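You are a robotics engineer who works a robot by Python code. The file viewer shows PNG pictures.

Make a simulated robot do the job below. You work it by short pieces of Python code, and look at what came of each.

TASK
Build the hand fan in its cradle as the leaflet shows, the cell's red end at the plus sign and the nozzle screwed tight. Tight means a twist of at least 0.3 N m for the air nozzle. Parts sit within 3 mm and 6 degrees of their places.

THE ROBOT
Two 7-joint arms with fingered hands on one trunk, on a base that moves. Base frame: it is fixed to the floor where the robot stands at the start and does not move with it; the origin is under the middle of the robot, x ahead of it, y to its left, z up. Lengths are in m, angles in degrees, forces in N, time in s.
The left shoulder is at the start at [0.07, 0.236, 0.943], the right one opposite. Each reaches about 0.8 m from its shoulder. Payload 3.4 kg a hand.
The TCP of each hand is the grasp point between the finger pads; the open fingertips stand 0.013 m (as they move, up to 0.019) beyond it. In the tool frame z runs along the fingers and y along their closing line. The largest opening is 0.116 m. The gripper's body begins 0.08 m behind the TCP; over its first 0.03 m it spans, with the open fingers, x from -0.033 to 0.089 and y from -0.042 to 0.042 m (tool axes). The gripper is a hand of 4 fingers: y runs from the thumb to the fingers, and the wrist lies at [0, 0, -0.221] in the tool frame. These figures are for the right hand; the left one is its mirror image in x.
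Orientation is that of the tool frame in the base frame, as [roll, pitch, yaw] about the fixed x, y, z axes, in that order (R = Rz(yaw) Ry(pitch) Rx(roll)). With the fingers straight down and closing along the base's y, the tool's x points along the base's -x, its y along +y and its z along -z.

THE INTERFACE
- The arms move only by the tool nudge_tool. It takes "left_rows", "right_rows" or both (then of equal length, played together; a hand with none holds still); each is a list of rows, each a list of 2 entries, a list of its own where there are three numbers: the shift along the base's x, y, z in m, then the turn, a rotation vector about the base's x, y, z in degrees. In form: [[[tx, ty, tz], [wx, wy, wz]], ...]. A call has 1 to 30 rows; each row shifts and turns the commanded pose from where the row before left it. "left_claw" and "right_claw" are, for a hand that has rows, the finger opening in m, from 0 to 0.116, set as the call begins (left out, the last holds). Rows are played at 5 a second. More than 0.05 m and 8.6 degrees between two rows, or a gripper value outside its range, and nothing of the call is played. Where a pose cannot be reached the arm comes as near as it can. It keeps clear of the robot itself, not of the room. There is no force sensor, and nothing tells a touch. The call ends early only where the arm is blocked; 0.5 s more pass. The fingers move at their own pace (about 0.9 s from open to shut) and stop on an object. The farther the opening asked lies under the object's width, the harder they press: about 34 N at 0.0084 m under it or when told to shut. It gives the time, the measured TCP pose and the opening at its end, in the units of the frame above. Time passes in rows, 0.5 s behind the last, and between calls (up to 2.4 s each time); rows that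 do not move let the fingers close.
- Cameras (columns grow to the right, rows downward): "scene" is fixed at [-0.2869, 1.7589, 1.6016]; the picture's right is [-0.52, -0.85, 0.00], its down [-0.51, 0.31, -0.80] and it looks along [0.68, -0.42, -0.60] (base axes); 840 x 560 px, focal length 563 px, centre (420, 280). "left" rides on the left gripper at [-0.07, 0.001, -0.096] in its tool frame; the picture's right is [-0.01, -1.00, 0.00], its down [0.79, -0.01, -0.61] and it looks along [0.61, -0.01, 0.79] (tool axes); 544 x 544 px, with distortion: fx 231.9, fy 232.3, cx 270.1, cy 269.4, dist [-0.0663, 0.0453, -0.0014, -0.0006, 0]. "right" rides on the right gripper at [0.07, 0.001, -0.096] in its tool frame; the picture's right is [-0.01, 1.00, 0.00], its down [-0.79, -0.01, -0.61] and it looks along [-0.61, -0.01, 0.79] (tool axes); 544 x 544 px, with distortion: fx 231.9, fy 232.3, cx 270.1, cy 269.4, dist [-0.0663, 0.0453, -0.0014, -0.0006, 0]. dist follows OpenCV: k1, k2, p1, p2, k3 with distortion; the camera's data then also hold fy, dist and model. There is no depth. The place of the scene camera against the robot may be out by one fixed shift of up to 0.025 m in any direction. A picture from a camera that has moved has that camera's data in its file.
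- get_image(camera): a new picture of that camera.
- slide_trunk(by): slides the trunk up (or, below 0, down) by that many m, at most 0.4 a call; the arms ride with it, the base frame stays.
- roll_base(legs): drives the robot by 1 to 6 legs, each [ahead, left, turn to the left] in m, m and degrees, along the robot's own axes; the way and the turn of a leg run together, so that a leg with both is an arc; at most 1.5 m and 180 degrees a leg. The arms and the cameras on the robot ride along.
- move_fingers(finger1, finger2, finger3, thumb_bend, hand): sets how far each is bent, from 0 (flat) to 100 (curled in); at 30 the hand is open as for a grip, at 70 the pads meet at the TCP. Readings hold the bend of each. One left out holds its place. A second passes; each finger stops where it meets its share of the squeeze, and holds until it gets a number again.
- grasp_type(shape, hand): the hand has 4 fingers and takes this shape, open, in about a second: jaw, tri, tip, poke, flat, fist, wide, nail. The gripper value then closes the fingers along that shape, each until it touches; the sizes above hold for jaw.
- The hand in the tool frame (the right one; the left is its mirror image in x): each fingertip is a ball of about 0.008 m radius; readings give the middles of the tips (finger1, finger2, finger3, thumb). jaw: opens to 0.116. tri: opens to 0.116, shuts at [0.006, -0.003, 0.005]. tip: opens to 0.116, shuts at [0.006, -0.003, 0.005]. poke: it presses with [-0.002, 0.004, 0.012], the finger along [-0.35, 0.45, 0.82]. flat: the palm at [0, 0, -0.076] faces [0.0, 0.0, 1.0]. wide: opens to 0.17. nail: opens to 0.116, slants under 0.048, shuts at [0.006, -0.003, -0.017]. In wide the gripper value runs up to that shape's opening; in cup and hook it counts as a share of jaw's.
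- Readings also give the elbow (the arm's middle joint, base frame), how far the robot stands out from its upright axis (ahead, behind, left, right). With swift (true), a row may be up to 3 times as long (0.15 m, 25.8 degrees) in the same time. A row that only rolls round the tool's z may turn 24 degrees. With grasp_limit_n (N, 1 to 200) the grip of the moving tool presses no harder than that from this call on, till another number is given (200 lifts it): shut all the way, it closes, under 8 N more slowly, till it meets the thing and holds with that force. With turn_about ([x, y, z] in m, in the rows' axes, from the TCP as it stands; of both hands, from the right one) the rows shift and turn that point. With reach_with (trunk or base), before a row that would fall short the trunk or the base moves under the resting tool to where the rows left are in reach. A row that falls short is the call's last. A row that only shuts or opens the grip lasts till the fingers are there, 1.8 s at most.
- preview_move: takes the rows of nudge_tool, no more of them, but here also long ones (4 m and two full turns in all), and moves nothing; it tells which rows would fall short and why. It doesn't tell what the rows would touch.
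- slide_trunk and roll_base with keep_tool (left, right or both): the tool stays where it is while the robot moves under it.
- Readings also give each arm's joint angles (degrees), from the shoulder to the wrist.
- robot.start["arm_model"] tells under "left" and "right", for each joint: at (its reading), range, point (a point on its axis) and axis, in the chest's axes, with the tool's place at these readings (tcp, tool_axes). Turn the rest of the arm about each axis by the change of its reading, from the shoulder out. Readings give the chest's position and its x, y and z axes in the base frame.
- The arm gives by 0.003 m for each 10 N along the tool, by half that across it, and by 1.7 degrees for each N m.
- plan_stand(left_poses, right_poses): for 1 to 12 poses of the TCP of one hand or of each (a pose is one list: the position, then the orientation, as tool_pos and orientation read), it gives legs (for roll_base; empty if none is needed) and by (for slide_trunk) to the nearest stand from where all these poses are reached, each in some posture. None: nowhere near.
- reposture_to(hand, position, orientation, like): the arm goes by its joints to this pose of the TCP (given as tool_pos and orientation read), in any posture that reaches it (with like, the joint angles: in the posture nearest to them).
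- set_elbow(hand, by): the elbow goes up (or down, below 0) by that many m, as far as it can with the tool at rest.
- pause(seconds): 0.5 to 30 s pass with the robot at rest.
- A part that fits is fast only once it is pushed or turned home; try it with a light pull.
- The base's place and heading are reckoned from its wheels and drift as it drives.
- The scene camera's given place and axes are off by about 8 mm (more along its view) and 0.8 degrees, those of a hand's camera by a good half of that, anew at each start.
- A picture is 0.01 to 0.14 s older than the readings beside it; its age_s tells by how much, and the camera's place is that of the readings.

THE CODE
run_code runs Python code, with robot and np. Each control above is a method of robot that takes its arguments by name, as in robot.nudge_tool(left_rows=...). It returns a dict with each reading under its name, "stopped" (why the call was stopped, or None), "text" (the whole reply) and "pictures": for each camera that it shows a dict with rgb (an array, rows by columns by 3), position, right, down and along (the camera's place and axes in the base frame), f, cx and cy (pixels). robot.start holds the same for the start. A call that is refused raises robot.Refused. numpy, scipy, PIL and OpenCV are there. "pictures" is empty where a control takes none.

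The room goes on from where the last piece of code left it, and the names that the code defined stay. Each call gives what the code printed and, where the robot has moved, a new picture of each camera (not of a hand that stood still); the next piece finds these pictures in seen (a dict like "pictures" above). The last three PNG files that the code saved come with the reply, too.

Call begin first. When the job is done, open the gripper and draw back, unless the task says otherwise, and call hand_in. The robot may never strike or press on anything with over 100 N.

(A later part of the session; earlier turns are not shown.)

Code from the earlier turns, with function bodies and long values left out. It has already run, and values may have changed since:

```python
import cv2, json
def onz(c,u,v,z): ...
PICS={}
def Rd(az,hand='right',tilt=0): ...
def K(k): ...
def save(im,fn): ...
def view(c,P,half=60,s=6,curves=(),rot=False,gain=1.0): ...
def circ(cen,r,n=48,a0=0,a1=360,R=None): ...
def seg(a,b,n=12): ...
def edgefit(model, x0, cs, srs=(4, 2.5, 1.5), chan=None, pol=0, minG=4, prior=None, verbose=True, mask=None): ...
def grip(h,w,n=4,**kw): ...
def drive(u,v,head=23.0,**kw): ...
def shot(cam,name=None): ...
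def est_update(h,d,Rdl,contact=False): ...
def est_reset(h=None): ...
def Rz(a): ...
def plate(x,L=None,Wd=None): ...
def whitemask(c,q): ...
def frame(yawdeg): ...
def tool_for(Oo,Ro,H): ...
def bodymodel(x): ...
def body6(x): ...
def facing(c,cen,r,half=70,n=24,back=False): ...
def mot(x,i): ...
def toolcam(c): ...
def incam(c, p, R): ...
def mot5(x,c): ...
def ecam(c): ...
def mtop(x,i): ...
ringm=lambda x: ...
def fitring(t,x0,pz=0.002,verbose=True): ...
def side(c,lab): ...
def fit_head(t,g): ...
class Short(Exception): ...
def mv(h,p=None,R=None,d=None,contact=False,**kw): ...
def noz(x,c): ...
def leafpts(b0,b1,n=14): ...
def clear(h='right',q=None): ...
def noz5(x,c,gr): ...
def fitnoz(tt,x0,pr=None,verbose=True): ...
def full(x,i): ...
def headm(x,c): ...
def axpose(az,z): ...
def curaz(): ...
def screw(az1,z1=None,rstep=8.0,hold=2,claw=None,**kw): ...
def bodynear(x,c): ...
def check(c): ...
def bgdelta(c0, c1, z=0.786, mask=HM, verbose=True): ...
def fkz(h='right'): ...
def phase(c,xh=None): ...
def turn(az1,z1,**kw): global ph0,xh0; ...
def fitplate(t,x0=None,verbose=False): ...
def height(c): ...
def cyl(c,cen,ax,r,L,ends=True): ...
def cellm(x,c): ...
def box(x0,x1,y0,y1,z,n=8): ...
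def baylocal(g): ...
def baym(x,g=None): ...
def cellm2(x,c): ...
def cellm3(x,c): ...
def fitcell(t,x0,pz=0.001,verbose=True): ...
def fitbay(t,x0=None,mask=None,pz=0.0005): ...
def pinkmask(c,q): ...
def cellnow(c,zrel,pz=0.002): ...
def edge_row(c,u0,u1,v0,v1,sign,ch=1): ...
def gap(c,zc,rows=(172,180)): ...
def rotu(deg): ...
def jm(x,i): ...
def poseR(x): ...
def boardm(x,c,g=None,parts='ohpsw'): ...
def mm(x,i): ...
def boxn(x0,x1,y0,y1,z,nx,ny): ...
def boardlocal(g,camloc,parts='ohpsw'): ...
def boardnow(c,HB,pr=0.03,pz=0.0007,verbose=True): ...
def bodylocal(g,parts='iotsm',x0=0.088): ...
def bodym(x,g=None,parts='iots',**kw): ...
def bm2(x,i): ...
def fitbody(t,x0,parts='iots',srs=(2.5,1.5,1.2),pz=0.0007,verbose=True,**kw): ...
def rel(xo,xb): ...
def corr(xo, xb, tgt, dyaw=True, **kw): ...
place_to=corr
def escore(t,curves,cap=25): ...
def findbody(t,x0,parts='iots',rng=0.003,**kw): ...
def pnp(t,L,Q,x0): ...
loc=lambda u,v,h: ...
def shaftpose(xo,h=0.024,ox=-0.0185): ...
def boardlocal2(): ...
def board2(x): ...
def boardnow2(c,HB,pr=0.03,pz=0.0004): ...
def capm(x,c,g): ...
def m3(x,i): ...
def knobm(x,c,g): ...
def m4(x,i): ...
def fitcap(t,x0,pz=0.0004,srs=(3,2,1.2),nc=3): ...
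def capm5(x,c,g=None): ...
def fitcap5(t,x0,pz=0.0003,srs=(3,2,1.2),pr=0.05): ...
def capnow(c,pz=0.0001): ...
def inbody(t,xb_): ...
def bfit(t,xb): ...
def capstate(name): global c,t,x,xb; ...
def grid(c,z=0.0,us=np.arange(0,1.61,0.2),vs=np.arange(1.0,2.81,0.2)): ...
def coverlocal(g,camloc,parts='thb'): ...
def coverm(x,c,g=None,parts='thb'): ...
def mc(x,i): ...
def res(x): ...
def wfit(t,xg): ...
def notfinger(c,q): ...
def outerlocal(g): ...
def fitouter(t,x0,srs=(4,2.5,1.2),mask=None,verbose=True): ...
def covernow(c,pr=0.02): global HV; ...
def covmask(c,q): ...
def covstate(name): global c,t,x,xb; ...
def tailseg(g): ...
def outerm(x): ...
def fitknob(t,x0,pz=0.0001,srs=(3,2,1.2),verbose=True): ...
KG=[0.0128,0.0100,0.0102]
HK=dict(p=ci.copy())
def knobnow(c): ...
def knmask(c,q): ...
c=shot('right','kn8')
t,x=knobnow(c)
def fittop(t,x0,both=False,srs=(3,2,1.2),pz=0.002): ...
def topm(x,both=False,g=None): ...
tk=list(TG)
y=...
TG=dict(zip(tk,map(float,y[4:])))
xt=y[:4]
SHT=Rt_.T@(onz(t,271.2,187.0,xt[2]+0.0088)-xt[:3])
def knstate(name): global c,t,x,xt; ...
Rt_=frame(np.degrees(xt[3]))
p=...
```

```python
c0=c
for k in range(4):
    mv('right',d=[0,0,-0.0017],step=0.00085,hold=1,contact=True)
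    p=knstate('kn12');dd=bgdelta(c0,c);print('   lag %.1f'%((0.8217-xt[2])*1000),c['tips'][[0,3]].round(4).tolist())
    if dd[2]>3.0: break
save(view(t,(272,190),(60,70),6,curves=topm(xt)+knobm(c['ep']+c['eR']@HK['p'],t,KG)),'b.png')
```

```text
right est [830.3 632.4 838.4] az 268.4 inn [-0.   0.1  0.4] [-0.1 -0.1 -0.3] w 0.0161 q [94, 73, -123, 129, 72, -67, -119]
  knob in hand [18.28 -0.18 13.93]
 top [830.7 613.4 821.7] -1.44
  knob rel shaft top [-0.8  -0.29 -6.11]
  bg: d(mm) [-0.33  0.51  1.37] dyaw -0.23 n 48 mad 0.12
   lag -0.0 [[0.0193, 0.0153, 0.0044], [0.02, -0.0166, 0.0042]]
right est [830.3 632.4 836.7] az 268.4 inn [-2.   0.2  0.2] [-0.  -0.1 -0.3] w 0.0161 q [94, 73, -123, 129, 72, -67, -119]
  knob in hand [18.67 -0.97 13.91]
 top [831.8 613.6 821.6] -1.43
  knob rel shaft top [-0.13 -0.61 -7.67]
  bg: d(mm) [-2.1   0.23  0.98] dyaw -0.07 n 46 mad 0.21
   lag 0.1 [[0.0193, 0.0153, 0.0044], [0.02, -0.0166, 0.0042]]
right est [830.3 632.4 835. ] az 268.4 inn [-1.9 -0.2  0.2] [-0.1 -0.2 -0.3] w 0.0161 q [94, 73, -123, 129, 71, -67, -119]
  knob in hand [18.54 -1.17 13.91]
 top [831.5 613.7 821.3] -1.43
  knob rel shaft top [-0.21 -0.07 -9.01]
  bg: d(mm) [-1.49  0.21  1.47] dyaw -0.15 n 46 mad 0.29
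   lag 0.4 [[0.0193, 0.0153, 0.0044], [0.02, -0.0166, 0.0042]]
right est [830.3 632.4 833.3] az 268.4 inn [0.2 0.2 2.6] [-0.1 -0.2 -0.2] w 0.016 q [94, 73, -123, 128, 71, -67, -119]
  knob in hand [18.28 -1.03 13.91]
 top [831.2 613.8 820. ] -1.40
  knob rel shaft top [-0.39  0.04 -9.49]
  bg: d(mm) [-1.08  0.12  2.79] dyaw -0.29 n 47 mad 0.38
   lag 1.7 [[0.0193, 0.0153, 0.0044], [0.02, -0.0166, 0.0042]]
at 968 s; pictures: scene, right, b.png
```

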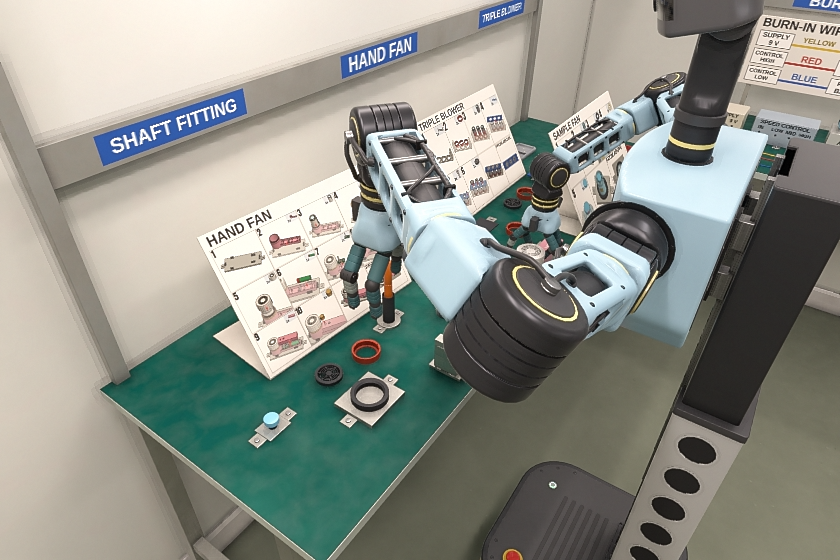

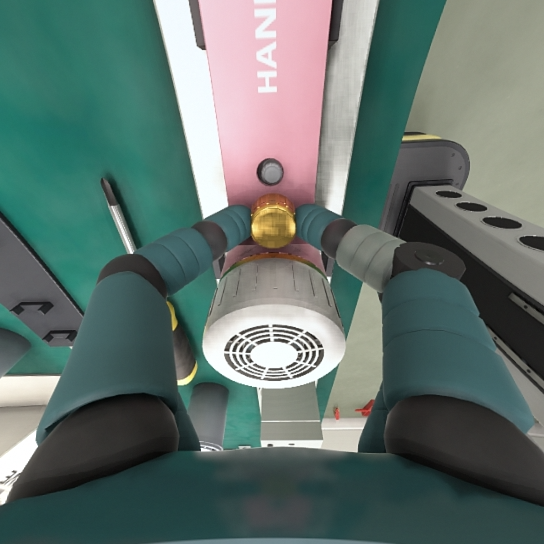

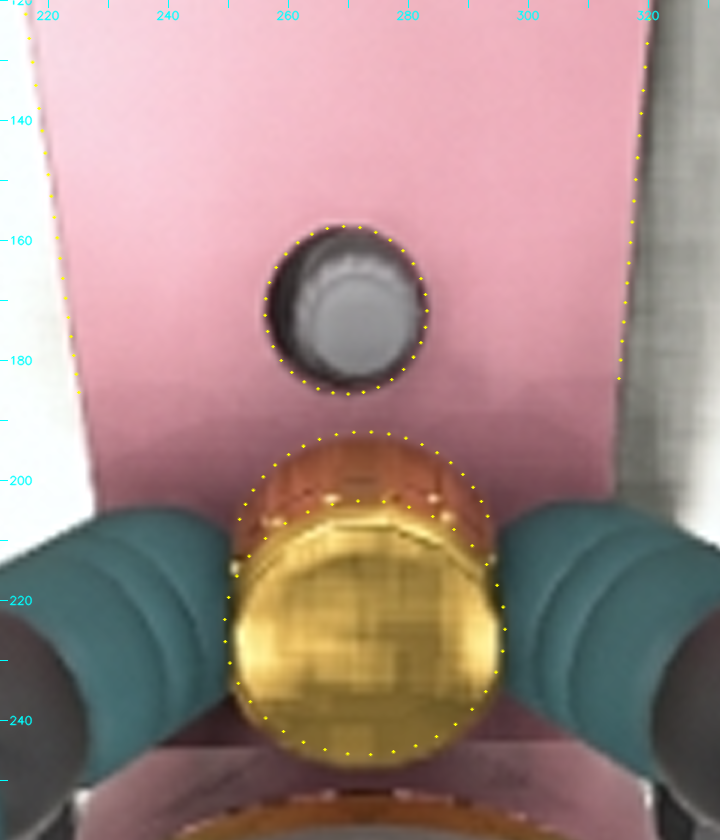

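```python
mv('right',d=[0.0005,0,0.0012],contact=True)
r=grip('right',0.116,9)
c=shot('right','kn13');t=ecam(c);print(c['tips'])
xt=fittop(t,xt+[0,0,0.001,0],pz=0.001);Rt_=frame(np.degrees(xt[3]))
xk=fitknob(t,xt[:3]+Rt_@np.array([0,-0.0003,0.001]));print(Rt_.T@(xk-xt[:3])*1000)
save(view(t,(272,200),(60,70),6,curves=topm(xt)+knobm(xk,t,KG)),'b.png')
```

```text
right est [830.8 632.4 834.5] az 268.4 inn [0.2 0.3 1.5] [-0.2 -0.1 -0.2] w 0.016 q [94, 72, -123, 128, 72, -67, -119]
[[ 0.0191  0.0664  0.0037]
 [-0.0181  0.0659  0.0053]
 [-0.0189 -0.066   0.004 ]
 [ 0.0185 -0.0651  0.0049]]
 top [831.  614.1 822.7] -1.40
fit [0.8308 0.6136 0.8237] n 40 mad 0.36
[ 0.4995 -0.2733  1.007 ]
at 971 s; pictures: scene, right, b.png
```

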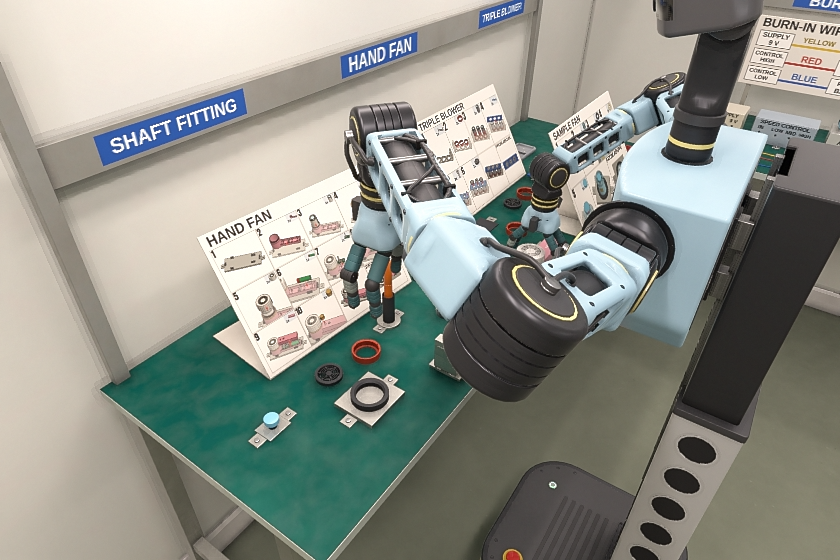

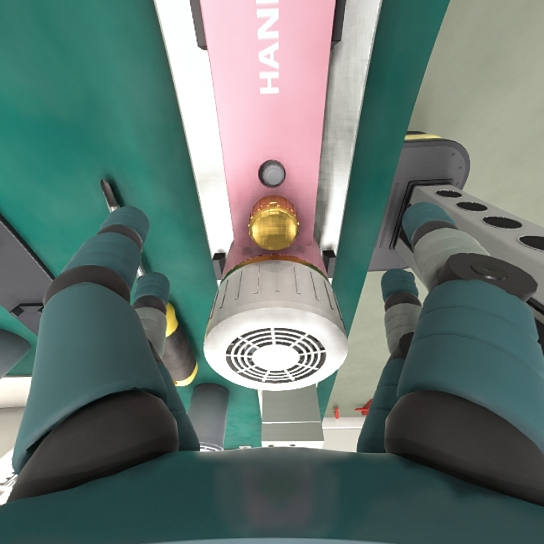

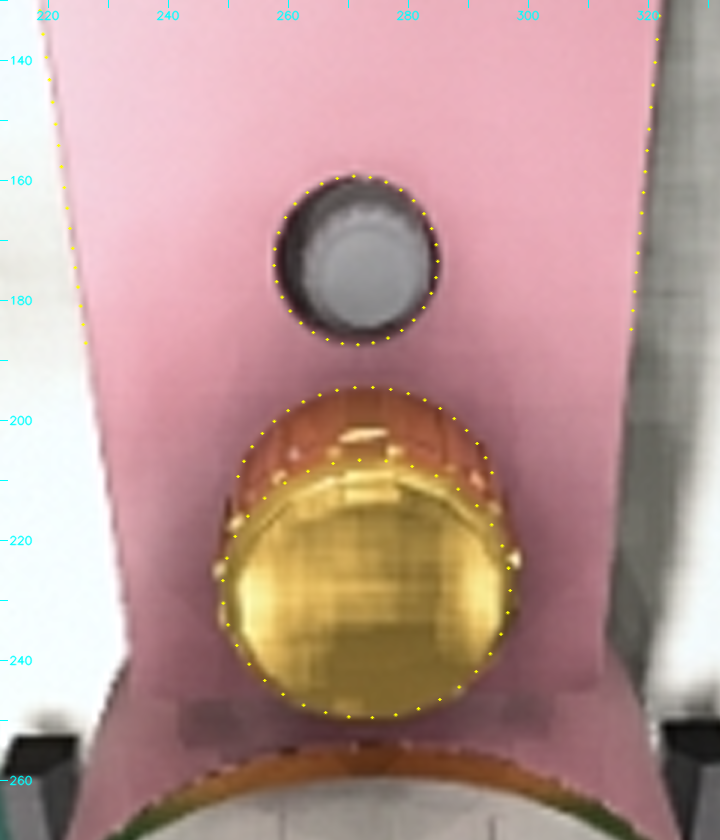

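```python
est_reset('right')
mv('right',d=[0,-0.03,0.02],step=0.01)
mv('right',np.array([0.84,0.58,0.90]),Rd(268),step=0.02)
mv('right',np.array([0.90,0.59,0.905]),Rd(268),claw=0.06)
mv('right',np.array([0.90,0.59,0.905]),Rd(135))
mv('right',np.array([0.90,0.59,0.905]),Rd(0));clear()
mv('right',np.array([0.895,0.595,0.885]),Rd(0,tilt=20));clear()
mv('right',np.array([0.89,0.60,0.862]),Rd(0,tilt=38),hold=3);clear()
c=shot('right','kn14');t=ecam(c)
save(view(t,xt[:3]+[0,0,0.003],(90,50),7),'a.png')
```

```text
right est [829.8 602.  853.9] az 268.3 inn [-1.7 -2.  -0.6] [ 0.1 -0.  -0. ] w 0.1154 q [96, 80, -122, 129, 74, -70, -127]
right est [840.  579.5 899.5] az 268.0 inn [ 0.1 -1.3 -1.4] [-0.  -0.1  0.3] w 0.1154 q [101, 86, -116, 129, 81, -78, -134]
right est [900.8 590.1 905.1] az 268.0 inn [2.8 0.5 0.2] [-0.1  0.   0.3] w 0.0641 q [100, 73, -113, 116, 86, -76, -135]
right est [900.6 591.1 905.4] az 135.0 inn [1.1 1.9 0.7] [ 0.1 -0.  -0. ] w 0.0598 q [98, 73, -112, 116, 86, -76, -2]
right est [899.6 589.6 905.2] az 0.1 inn [-0.7 -0.6  0.3] [0.2 0.5 0.1] w 0.0598 q [88, 74, -103, 115, 84, -77, 132]
  clear: upper 245(SF), fore 133(SF), hand 127(SF), cam 157(SF) elbow [0.664 0.408 1.198]
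right est [895.3 595.3 884.9] az 0.0 inn [ 0.8  0.7 -0.3] [ 0.2 -0.2 -0.1] w 0.0597 q [86, 60, -103, 96, 98, -89, 126]
  clear: upper 189(SF), fore 105(SF), hand 134(SF), cam 145(TB) elbow [0.72  0.441 1.179]
right est [890.  600.  862.5] az 359.9 inn [0.  0.  1.8] [-0.2 -0.3 -0.1] w 0.0597 q [79, 46, -103, 74, 106, -102, 118]
  clear: upper 147(SF), fore 90(SF), hand 142(TB), cam 107(TB) elbow [0.765 0.485 1.151]
at 986 s; pictures: scene, right, a.png
```

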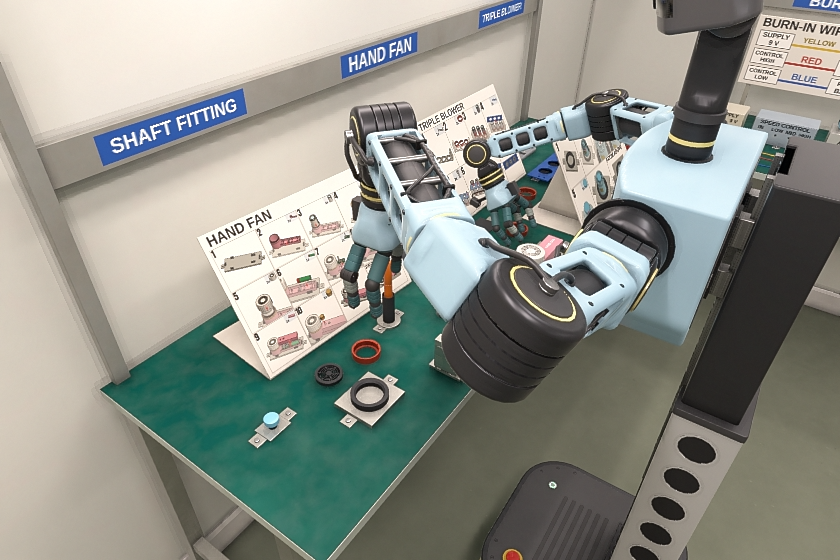

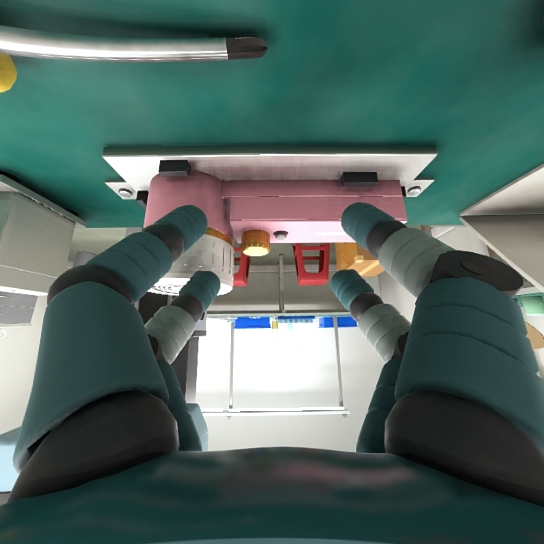

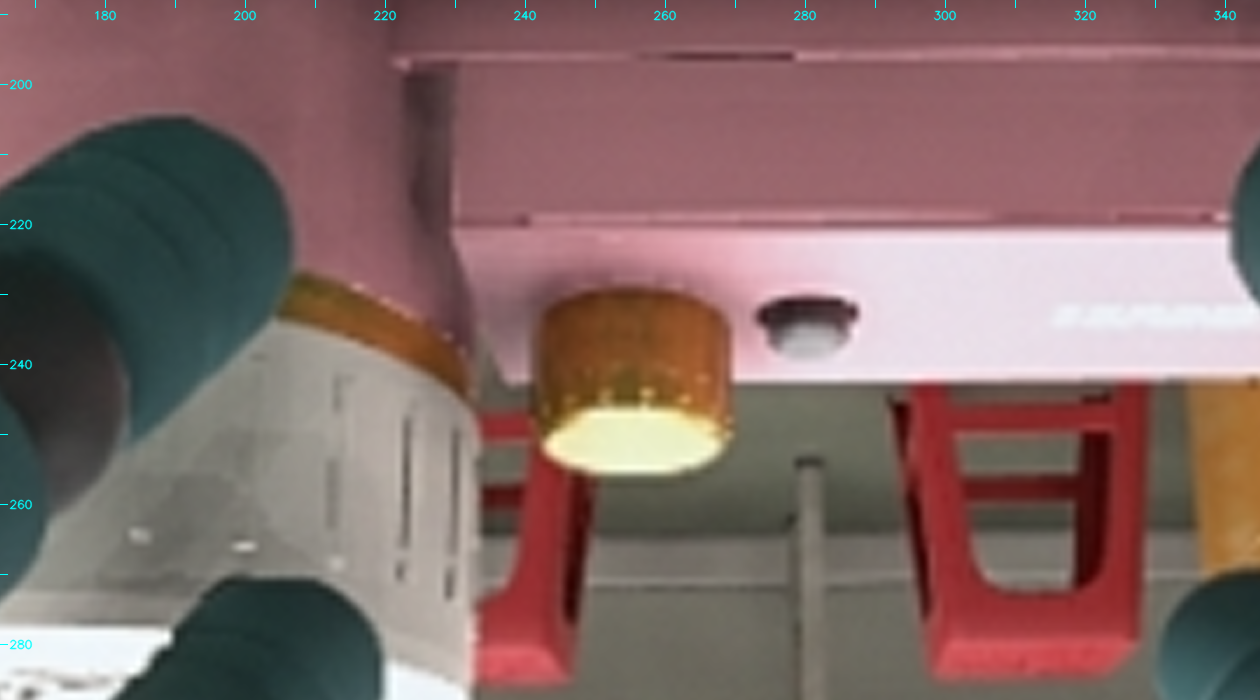

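```python
t14=t
mv('right',np.array([0.895,0.595,0.89]),Rd(0,tilt=18))
mv('right',np.array([0.90,0.59,0.905]),Rd(0))
mv('right',np.array([0.90,0.59,0.905]),Rd(135))
mv('right',np.array([0.90,0.585,0.905]),Rd(268.5),claw=0.0,grasp_limit_n=20)
mv('right',np.array([0.8303,0.585,0.895]),Rd(268.5),step=0.02);clear()
pk=xt[:3]+Rt_@np.array([0.0002+0.019,-0.0003,0.034])
mv('right',pk+[0,0,0.012],Rd(268.5),step=0.012)
mv('right',pk,Rd(268.5),step=0.006,hold=3)
c=shot('right','kn15');t=ecam(c);print(c['tips'])
save(view(t,(272,250),(70,80),5,curves=knobm(xk,t,KG)),'b.png')
```

```text
right est [895.3 595.  890.1] az 360.0 inn [1.1 0.1 0.5] [-0.2 -0.3 -0. ] w 0.0597 q [85, 62, -100, 99, 96, -90, 127]
right est [899.9 590.3 905.2] az 0.0 inn [-0.6  1.4  0.9] [ 0.   0.1 -0. ] w 0.0597 q [86, 74, -98, 116, 84, -80, 133]
right est [899.9 589.9 904.9] az 135.2 inn [-0.2 -0.2 -0.1] [-0.   0.3  0.3] w 0.0597 q [87, 74, -100, 116, 84, -79, -3]
right est [900.3 584.9 905.3] az 268.2 inn [ 0.5 -0.2  0.5] [ 0.4  0.2 -0.4] w 0.0 q [88, 75, -101, 116, 84, -78, -136]
right est [830.5 585.7 895. ] az 268.5 inn [ 0.5  1.8 -0.1] [0.  0.  0.1] w 0.0 q [85, 86, -102, 131, 78, -77, -132]
  clear: upper 290(SF), fore 160(SF), hand 134(SF), cam 94(SF) elbow [0.606 0.392 1.189]
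right est [830.6 594.9 868.4] az 268.5 inn [ 1.1 -0.2 -0.8] [0.  0.1 0.1] w 0.0 q [81, 83, -104, 129, 75, -74, -130]
right est [830.  595.2 856.6] az 268.5 inn [-1.1  1.2 -0.3] [-0.   0.   0.1] w 0.0 q [80, 82, -104, 128, 73, -72, -129]
[[ 0.0187  0.0057  0.0058]
 [-0.019   0.0065  0.0038]
 [-0.0184 -0.0029  0.0033]
 [ 0.0191 -0.0031  0.0041]]
at 1000 s; pictures: scene, right, b.png
```

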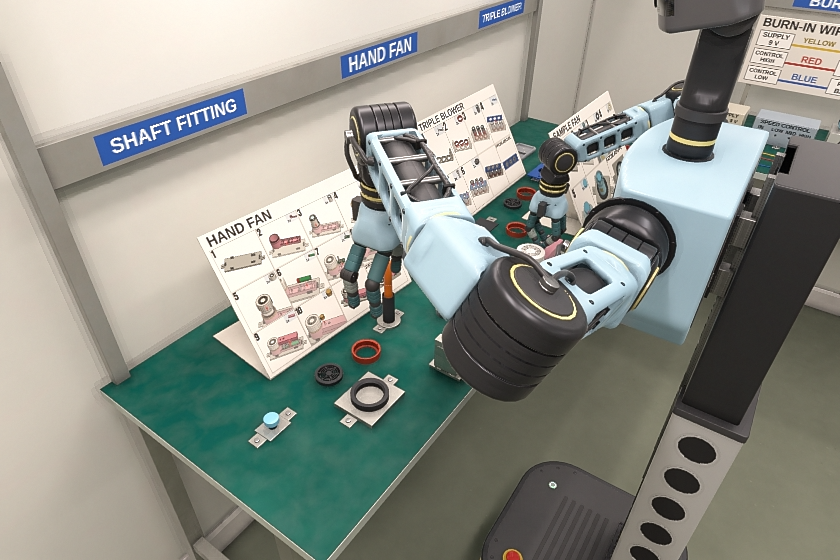

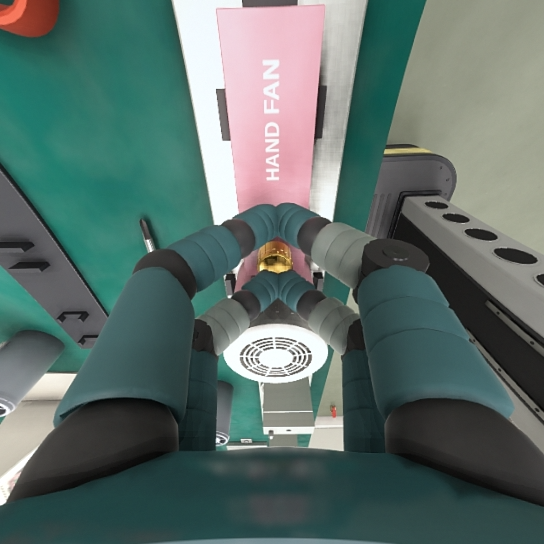

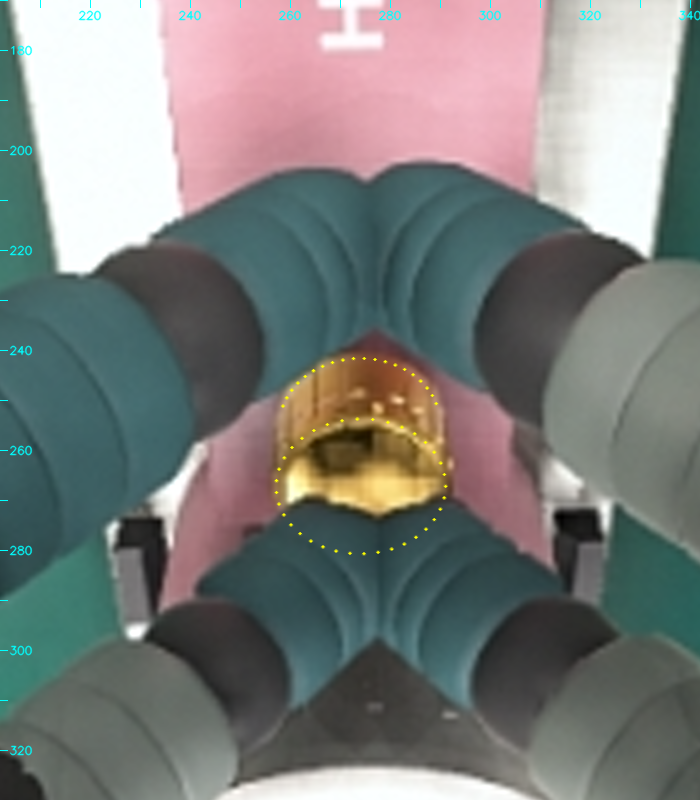

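```python
mv('right',d=[0.0013,0,-0.005],step=0.003,hold=1,contact=True)
c0=shot('right')
for k in range(6):
    mv('right',d=[0,0,-0.002],step=0.001,hold=1,contact=True)
    c=shot('right');dd=bgdelta(c0,c)
    if dd[2]>5.0: break
PICS['kn16']=c;t=ecam(c);print(c['tips'])
save(view(t,(272,250),(70,80),5),'b.png')
```

```text
right est [831.3 595.2 851.6] az 268.5 inn [-0.3 -0.4 -1. ] [0.  0.1 0.1] w 0.0 q [79, 82, -105, 128, 72, -71, -129]
right est [831.3 595.2 849.6] az 268.5 inn [ 0.  -0.4  1.2] [0.  0.  0.1] w 0.0 q [79, 82, -105, 128, 72, -71, -129]
  bg: d(mm) [-0.01 -0.48  0.58] dyaw 0.02 n 40 mad 0.11
right est [831.3 595.2 847.6] az 268.5 inn [0.1 0.1 2.8] [ 0.2 -0.   0.1] w 0.0 q [79, 82, -105, 127, 72, -71, -129]
  bg: d(mm) [0.06 0.33 2.36] dyaw 0.03 n 38 mad 0.17
right est [831.3 595.2 845.6] az 268.5 inn [0.4 1.1 3.9] [ 0.2 -0.1  0.1] w 0.0 q [79, 82, -105, 127, 72, -71, -129]
  bg: d(mm) [-0.12  0.4   3.84] dyaw 0.18 n 37 mad 0.13
right est [831.3 595.2 843.6] az 268.5 inn [0.5 1.1 5.7] [ 0.3 -0.1  0.1] w 0.0 q [79, 82, -105, 127, 72, -70, -130]
  bg: d(mm) [0.48 0.4  5.21] dyaw -0.24 n 37 mad 0.13
[[ 0.0187  0.0057  0.0058]
 [-0.019   0.0065  0.0038]
 [-0.0184 -0.0029  0.0033]
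 [ 0.0191 -0.0031  0.0041]]
at 1004 s; pictures: scene, right, b.png
```

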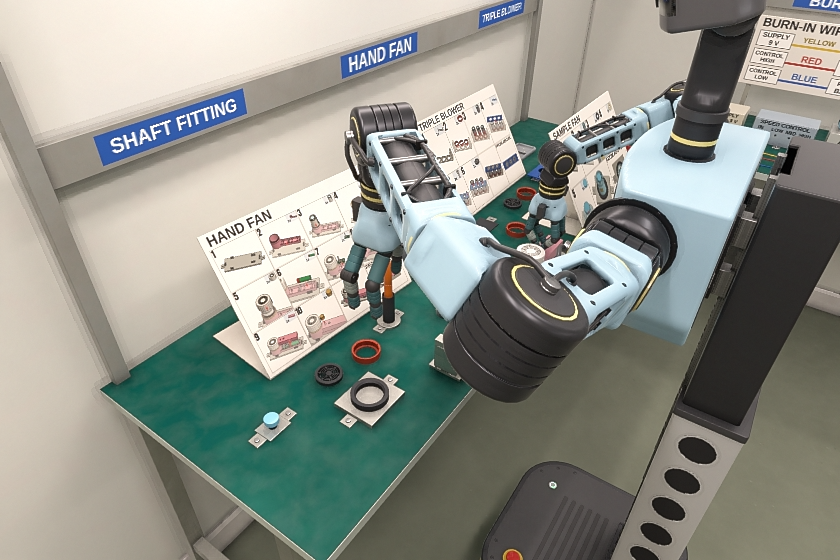

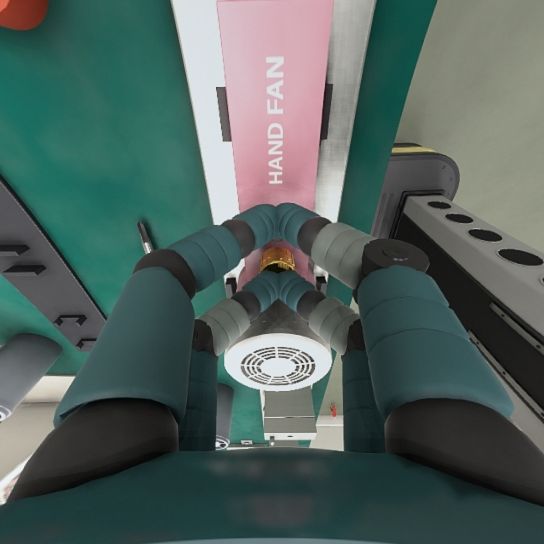

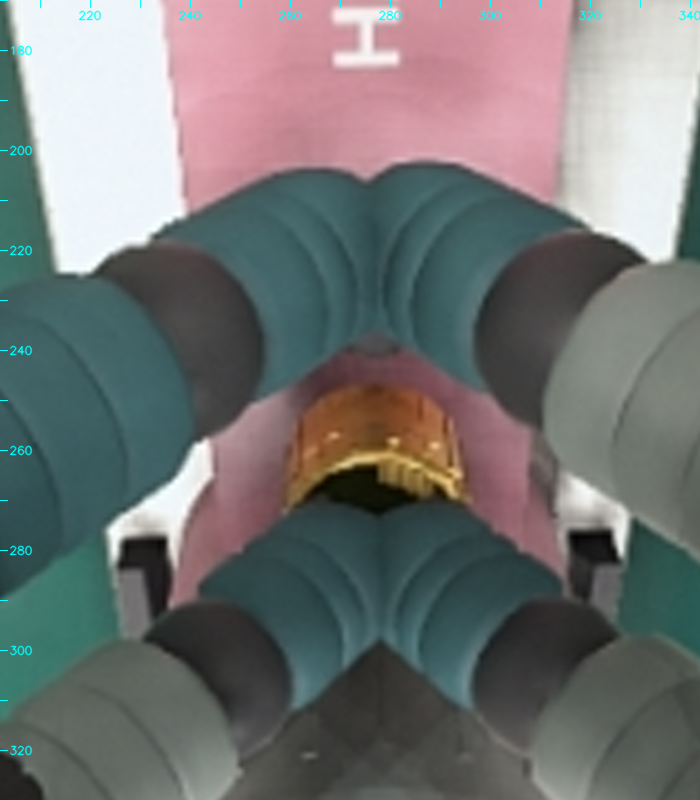

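```python
mv('right',d=[0,0,0.018],step=0.004,contact=True);est_reset('right')
mv('right',np.array([0.835,0.575,0.895]),Rd(268.5),step=0.015)
mv('right',np.array([0.8305,0.585,0.90]),Rd(268.5),claw=0.09,hold=5,grasp_limit_n=200)
c=shot('right','fin1');t=ecam(c)
xb=fitouter(t,np.array([0.8325,0.6655,0.788,np.radians(-1.55)]),mask=lambda c,q:q[:,1]<440)
Rb=frame(np.degrees(xb[3]))
xk2=fitknob(t,xb[:3]+Rb@np.array([0.0513,0,0.0357]));print('knob in body',Rb.T@(xk2-xb[:3])*1000)
save(view(t,(272,200),(110,160),3,rot=True),'a.png')
mv('right',np.array([0.90,0.60,0.905]),Rd(268),claw=0.116)
mv('right',np.array([0.91,0.61,0.91]),Rd(135))
mv('right',np.array([0.91,0.61,0.91]),Rd(0))
mv('right',np.array([0.915,0.615,0.895]),Rd(0,tilt=20));clear()
mv('right',np.array([0.915,0.62,0.885]),Rd(0,tilt=32),hold=3);clear()
c=shot('right','fin2');t=ecam(c)
save(view(t,xb[:3]+Rb@np.array([0.06,0,0.03]),(150,75),4,rot=True),'b.png')
```

```text
right est [831.3 595.2 861.6] az 268.5 inn [-0.2  0.6  0.2] [-0.  -0.   0.1] w 0.0 q [80, 82, -103, 129, 74, -73, -130]
right est [834.9 575.5 894.5] az 268.5 inn [-0.2  0.9 -1. ] [-0.  -0.   0.1] w 0.0 q [82, 87, -99, 129, 79, -77, -135]
right est [830.4 584.8 900.1] az 268.5 inn [-0.2 -0.5  0.4] [-0.  -0.   0.1] w 0.0898 q [83, 87, -99, 131, 79, -78, -133]
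 outer [832.7 665.2 788.6] -1.72
fit [0.8311 0.6133 0.8243] n 47 mad 0.28
knob in body [51.9927 -0.0426 35.6958]
right est [899.9 599.9 904.8] az 268.0 inn [-0.3 -0.5 -0.7] [0.1 0.4 0.1] w 0.116 q [83, 73, -96, 116, 82, -80, -134]
right est [909.3 609.6 910. ] az 135.2 inn [-1.2 -0.8  0. ] [0.2 0.2 0.2] w 0.116 q [81, 70, -92, 115, 83, -81, 0]
right est [909.3 609.5 909.9] az 359.9 inn [-1.1 -0.8 -0.1] [-0.1  0.2 -0.1] w 0.116 q [78, 70, -90, 114, 82, -82, 135]
right est [914.9 614.5 895. ] az 360.0 inn [-0.3 -1.3  0. ] [ 0.1  0.2 -0. ] w 0.116 q [77, 55, -89, 92, 94, -97, 127]
  clear: upper 167(SF), fore 111(SF), hand 156(SF), cam 138(TB) elbow [0.735 0.456 1.158]
right est [915.3 620.4 885.2] az 360.0 inn [1.1 1.3 0.7] [-0.1  0.  -0. ] w 0.116 q [75, 45, -90, 76, 99, -105, 122]
  clear: upper 145(SF), fore 105(SF), hand 158(TB), cam 113(TB) elbow [0.765 0.49  1.143]
at 1020 s; pictures: scene, right, a.png, b.png
```

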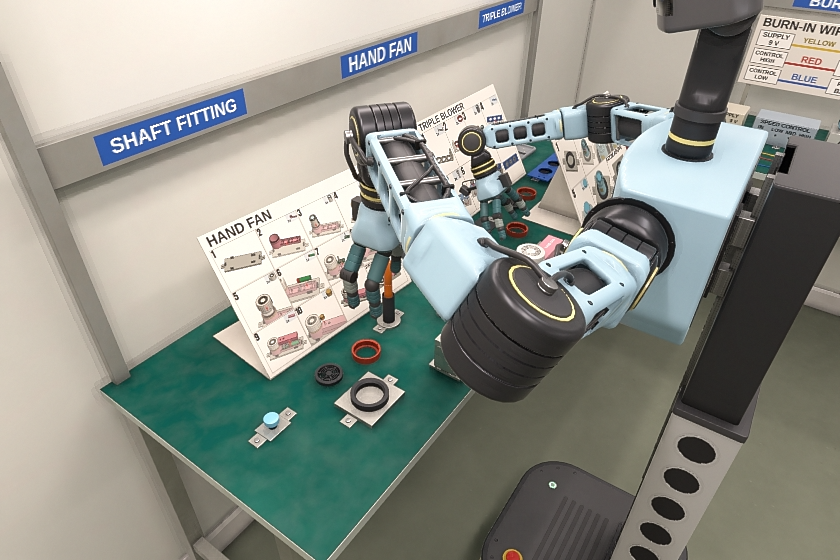

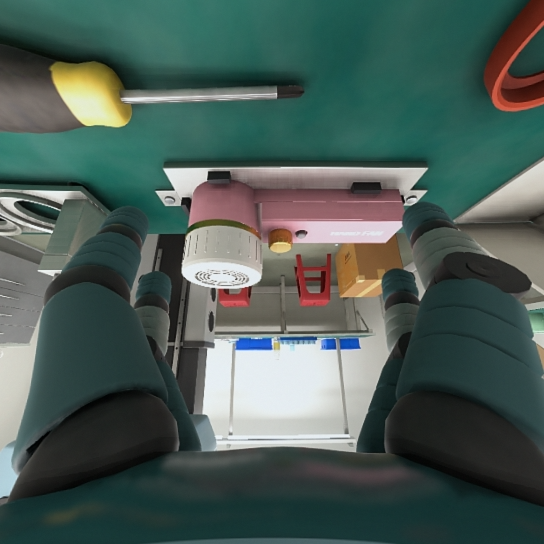

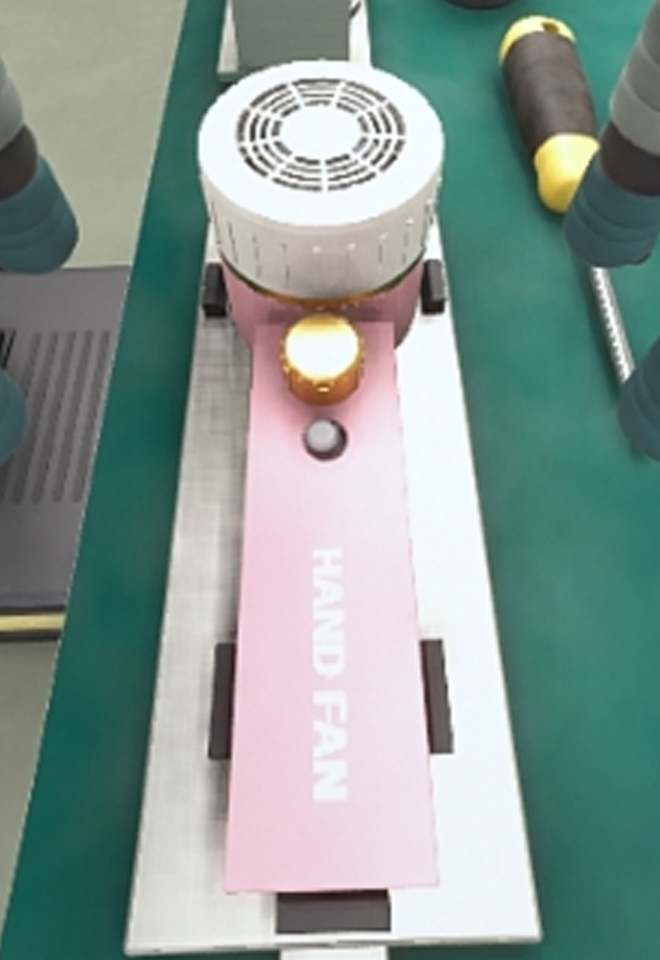

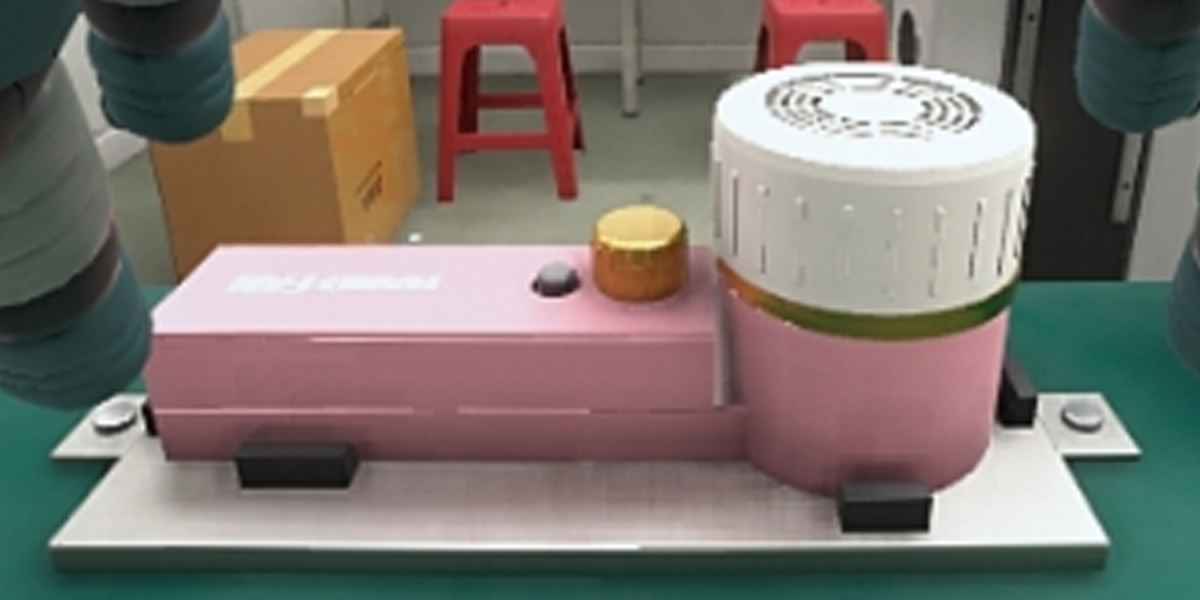

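```python
mv('right',np.array([0.91,0.62,0.94]),Rd(0,tilt=10))
mv('right',np.array([0.88,0.62,1.00]),Rd(0))
mv('right',np.array([0.86,0.62,1.06]),Rd(100))
mv('right',np.array([0.84,0.62,1.10]),Rd(180));clear()
r=drive(0.22,0.85);print(r['stopped'],r['right_gripper_width'],r['left_gripper_width'])
a=robot.start['pictures']['scene']['rgb'];b=robot.get_image(camera='scene')['pictures']['scene']['rgb']
cr=lambda im:cv2.resize(im[70:470,130:690],None,fx=2,fy=2,interpolation=cv2.INTER_CUBIC)
save(cr(a),'a.png');save(cr(b),'b.png')
```

```text
right est [910.4 619.7 939.9] az 360.0 inn [ 1.3 -1.  -0.2] [-0.  -0.2 -0.1] w 0.116 q [84, 64, -88, 107, 93, -94, 133]
right est [880.1 619.7 999.6] az 0.0 inn [ 0.3 -1.3 -1.4] [-0.1 -0.2  0.1] w 0.116 q [88, 75, -83, 124, 92, -95, 139]
right est [ 860.4  619.7 1059.9] az 100.1 inn [ 0.8 -0.6 -0.3] [ 0.  -0.   0.2] w 0.116 q [90, 76, -73, 126, 100, -103, 42]
right est [ 839.9  620.9 1100. ] az 180.1 inn [-0.2  1.9  0.1] [0.3 0.3 0.1] w 0.116 q [88, 76, -64, 128, 106, -109, -36]
  clear: upper 262(SF), fore 250(SF), hand 216(SF), cam 284(SF) elbow [0.652 0.403 1.213]
base [0.22   0.8515 0.    ] 23.3
None 0.116 0.0805
at 1031 s; pictures: scene, right, left, a.png, b.png
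```

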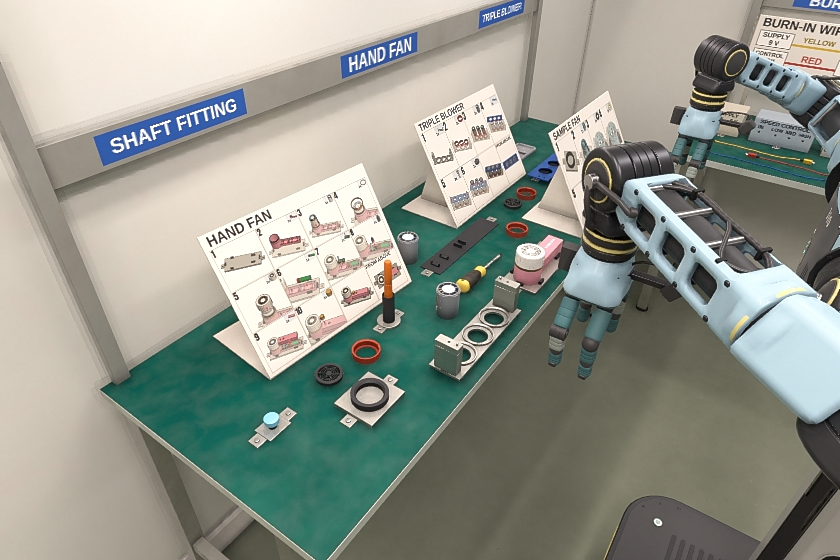

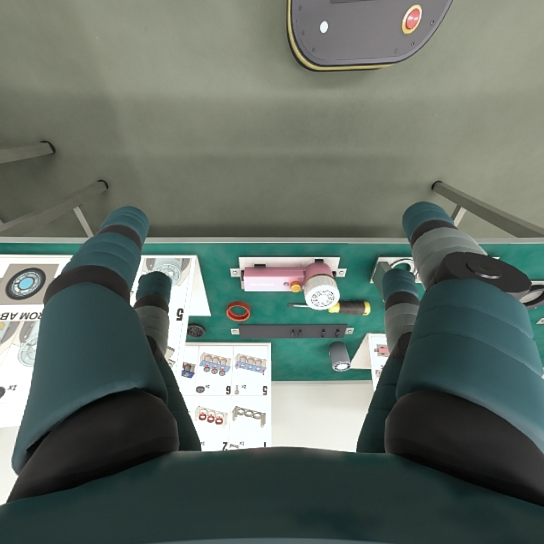

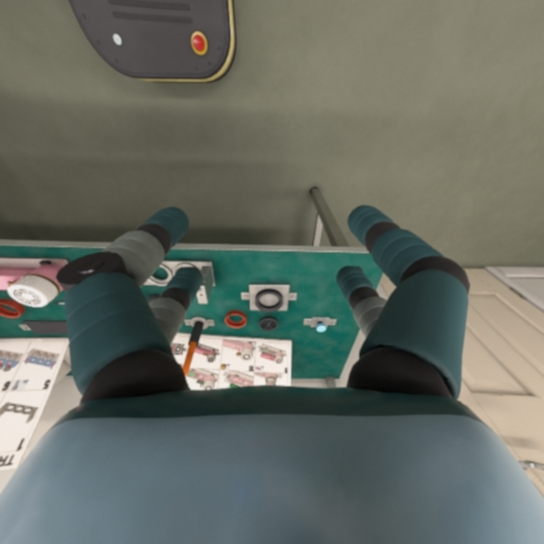

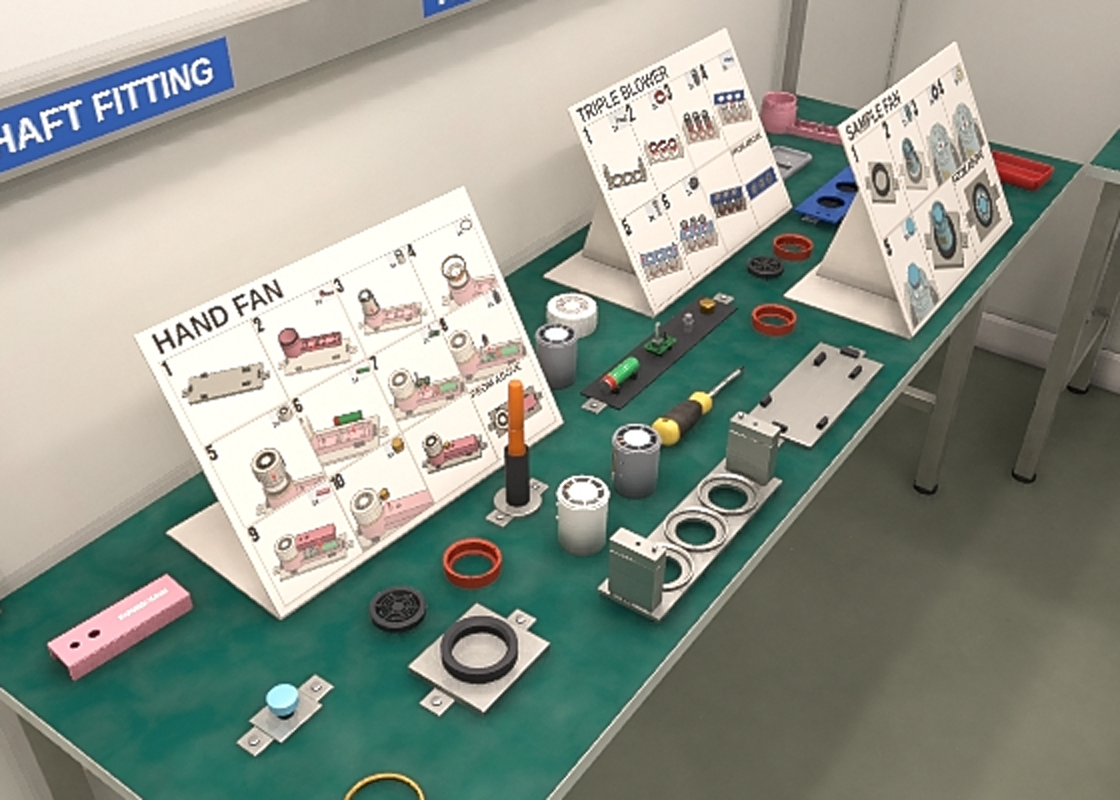

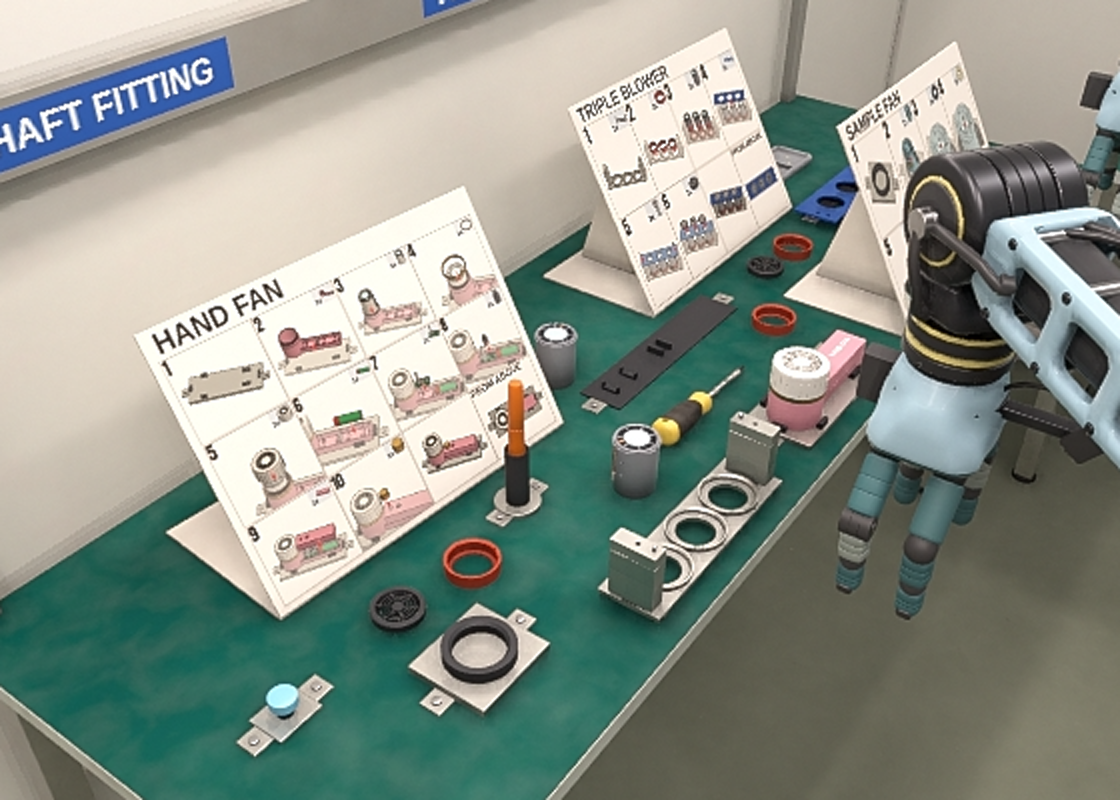

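Request:
hand_in()

```text
Handed in.
```

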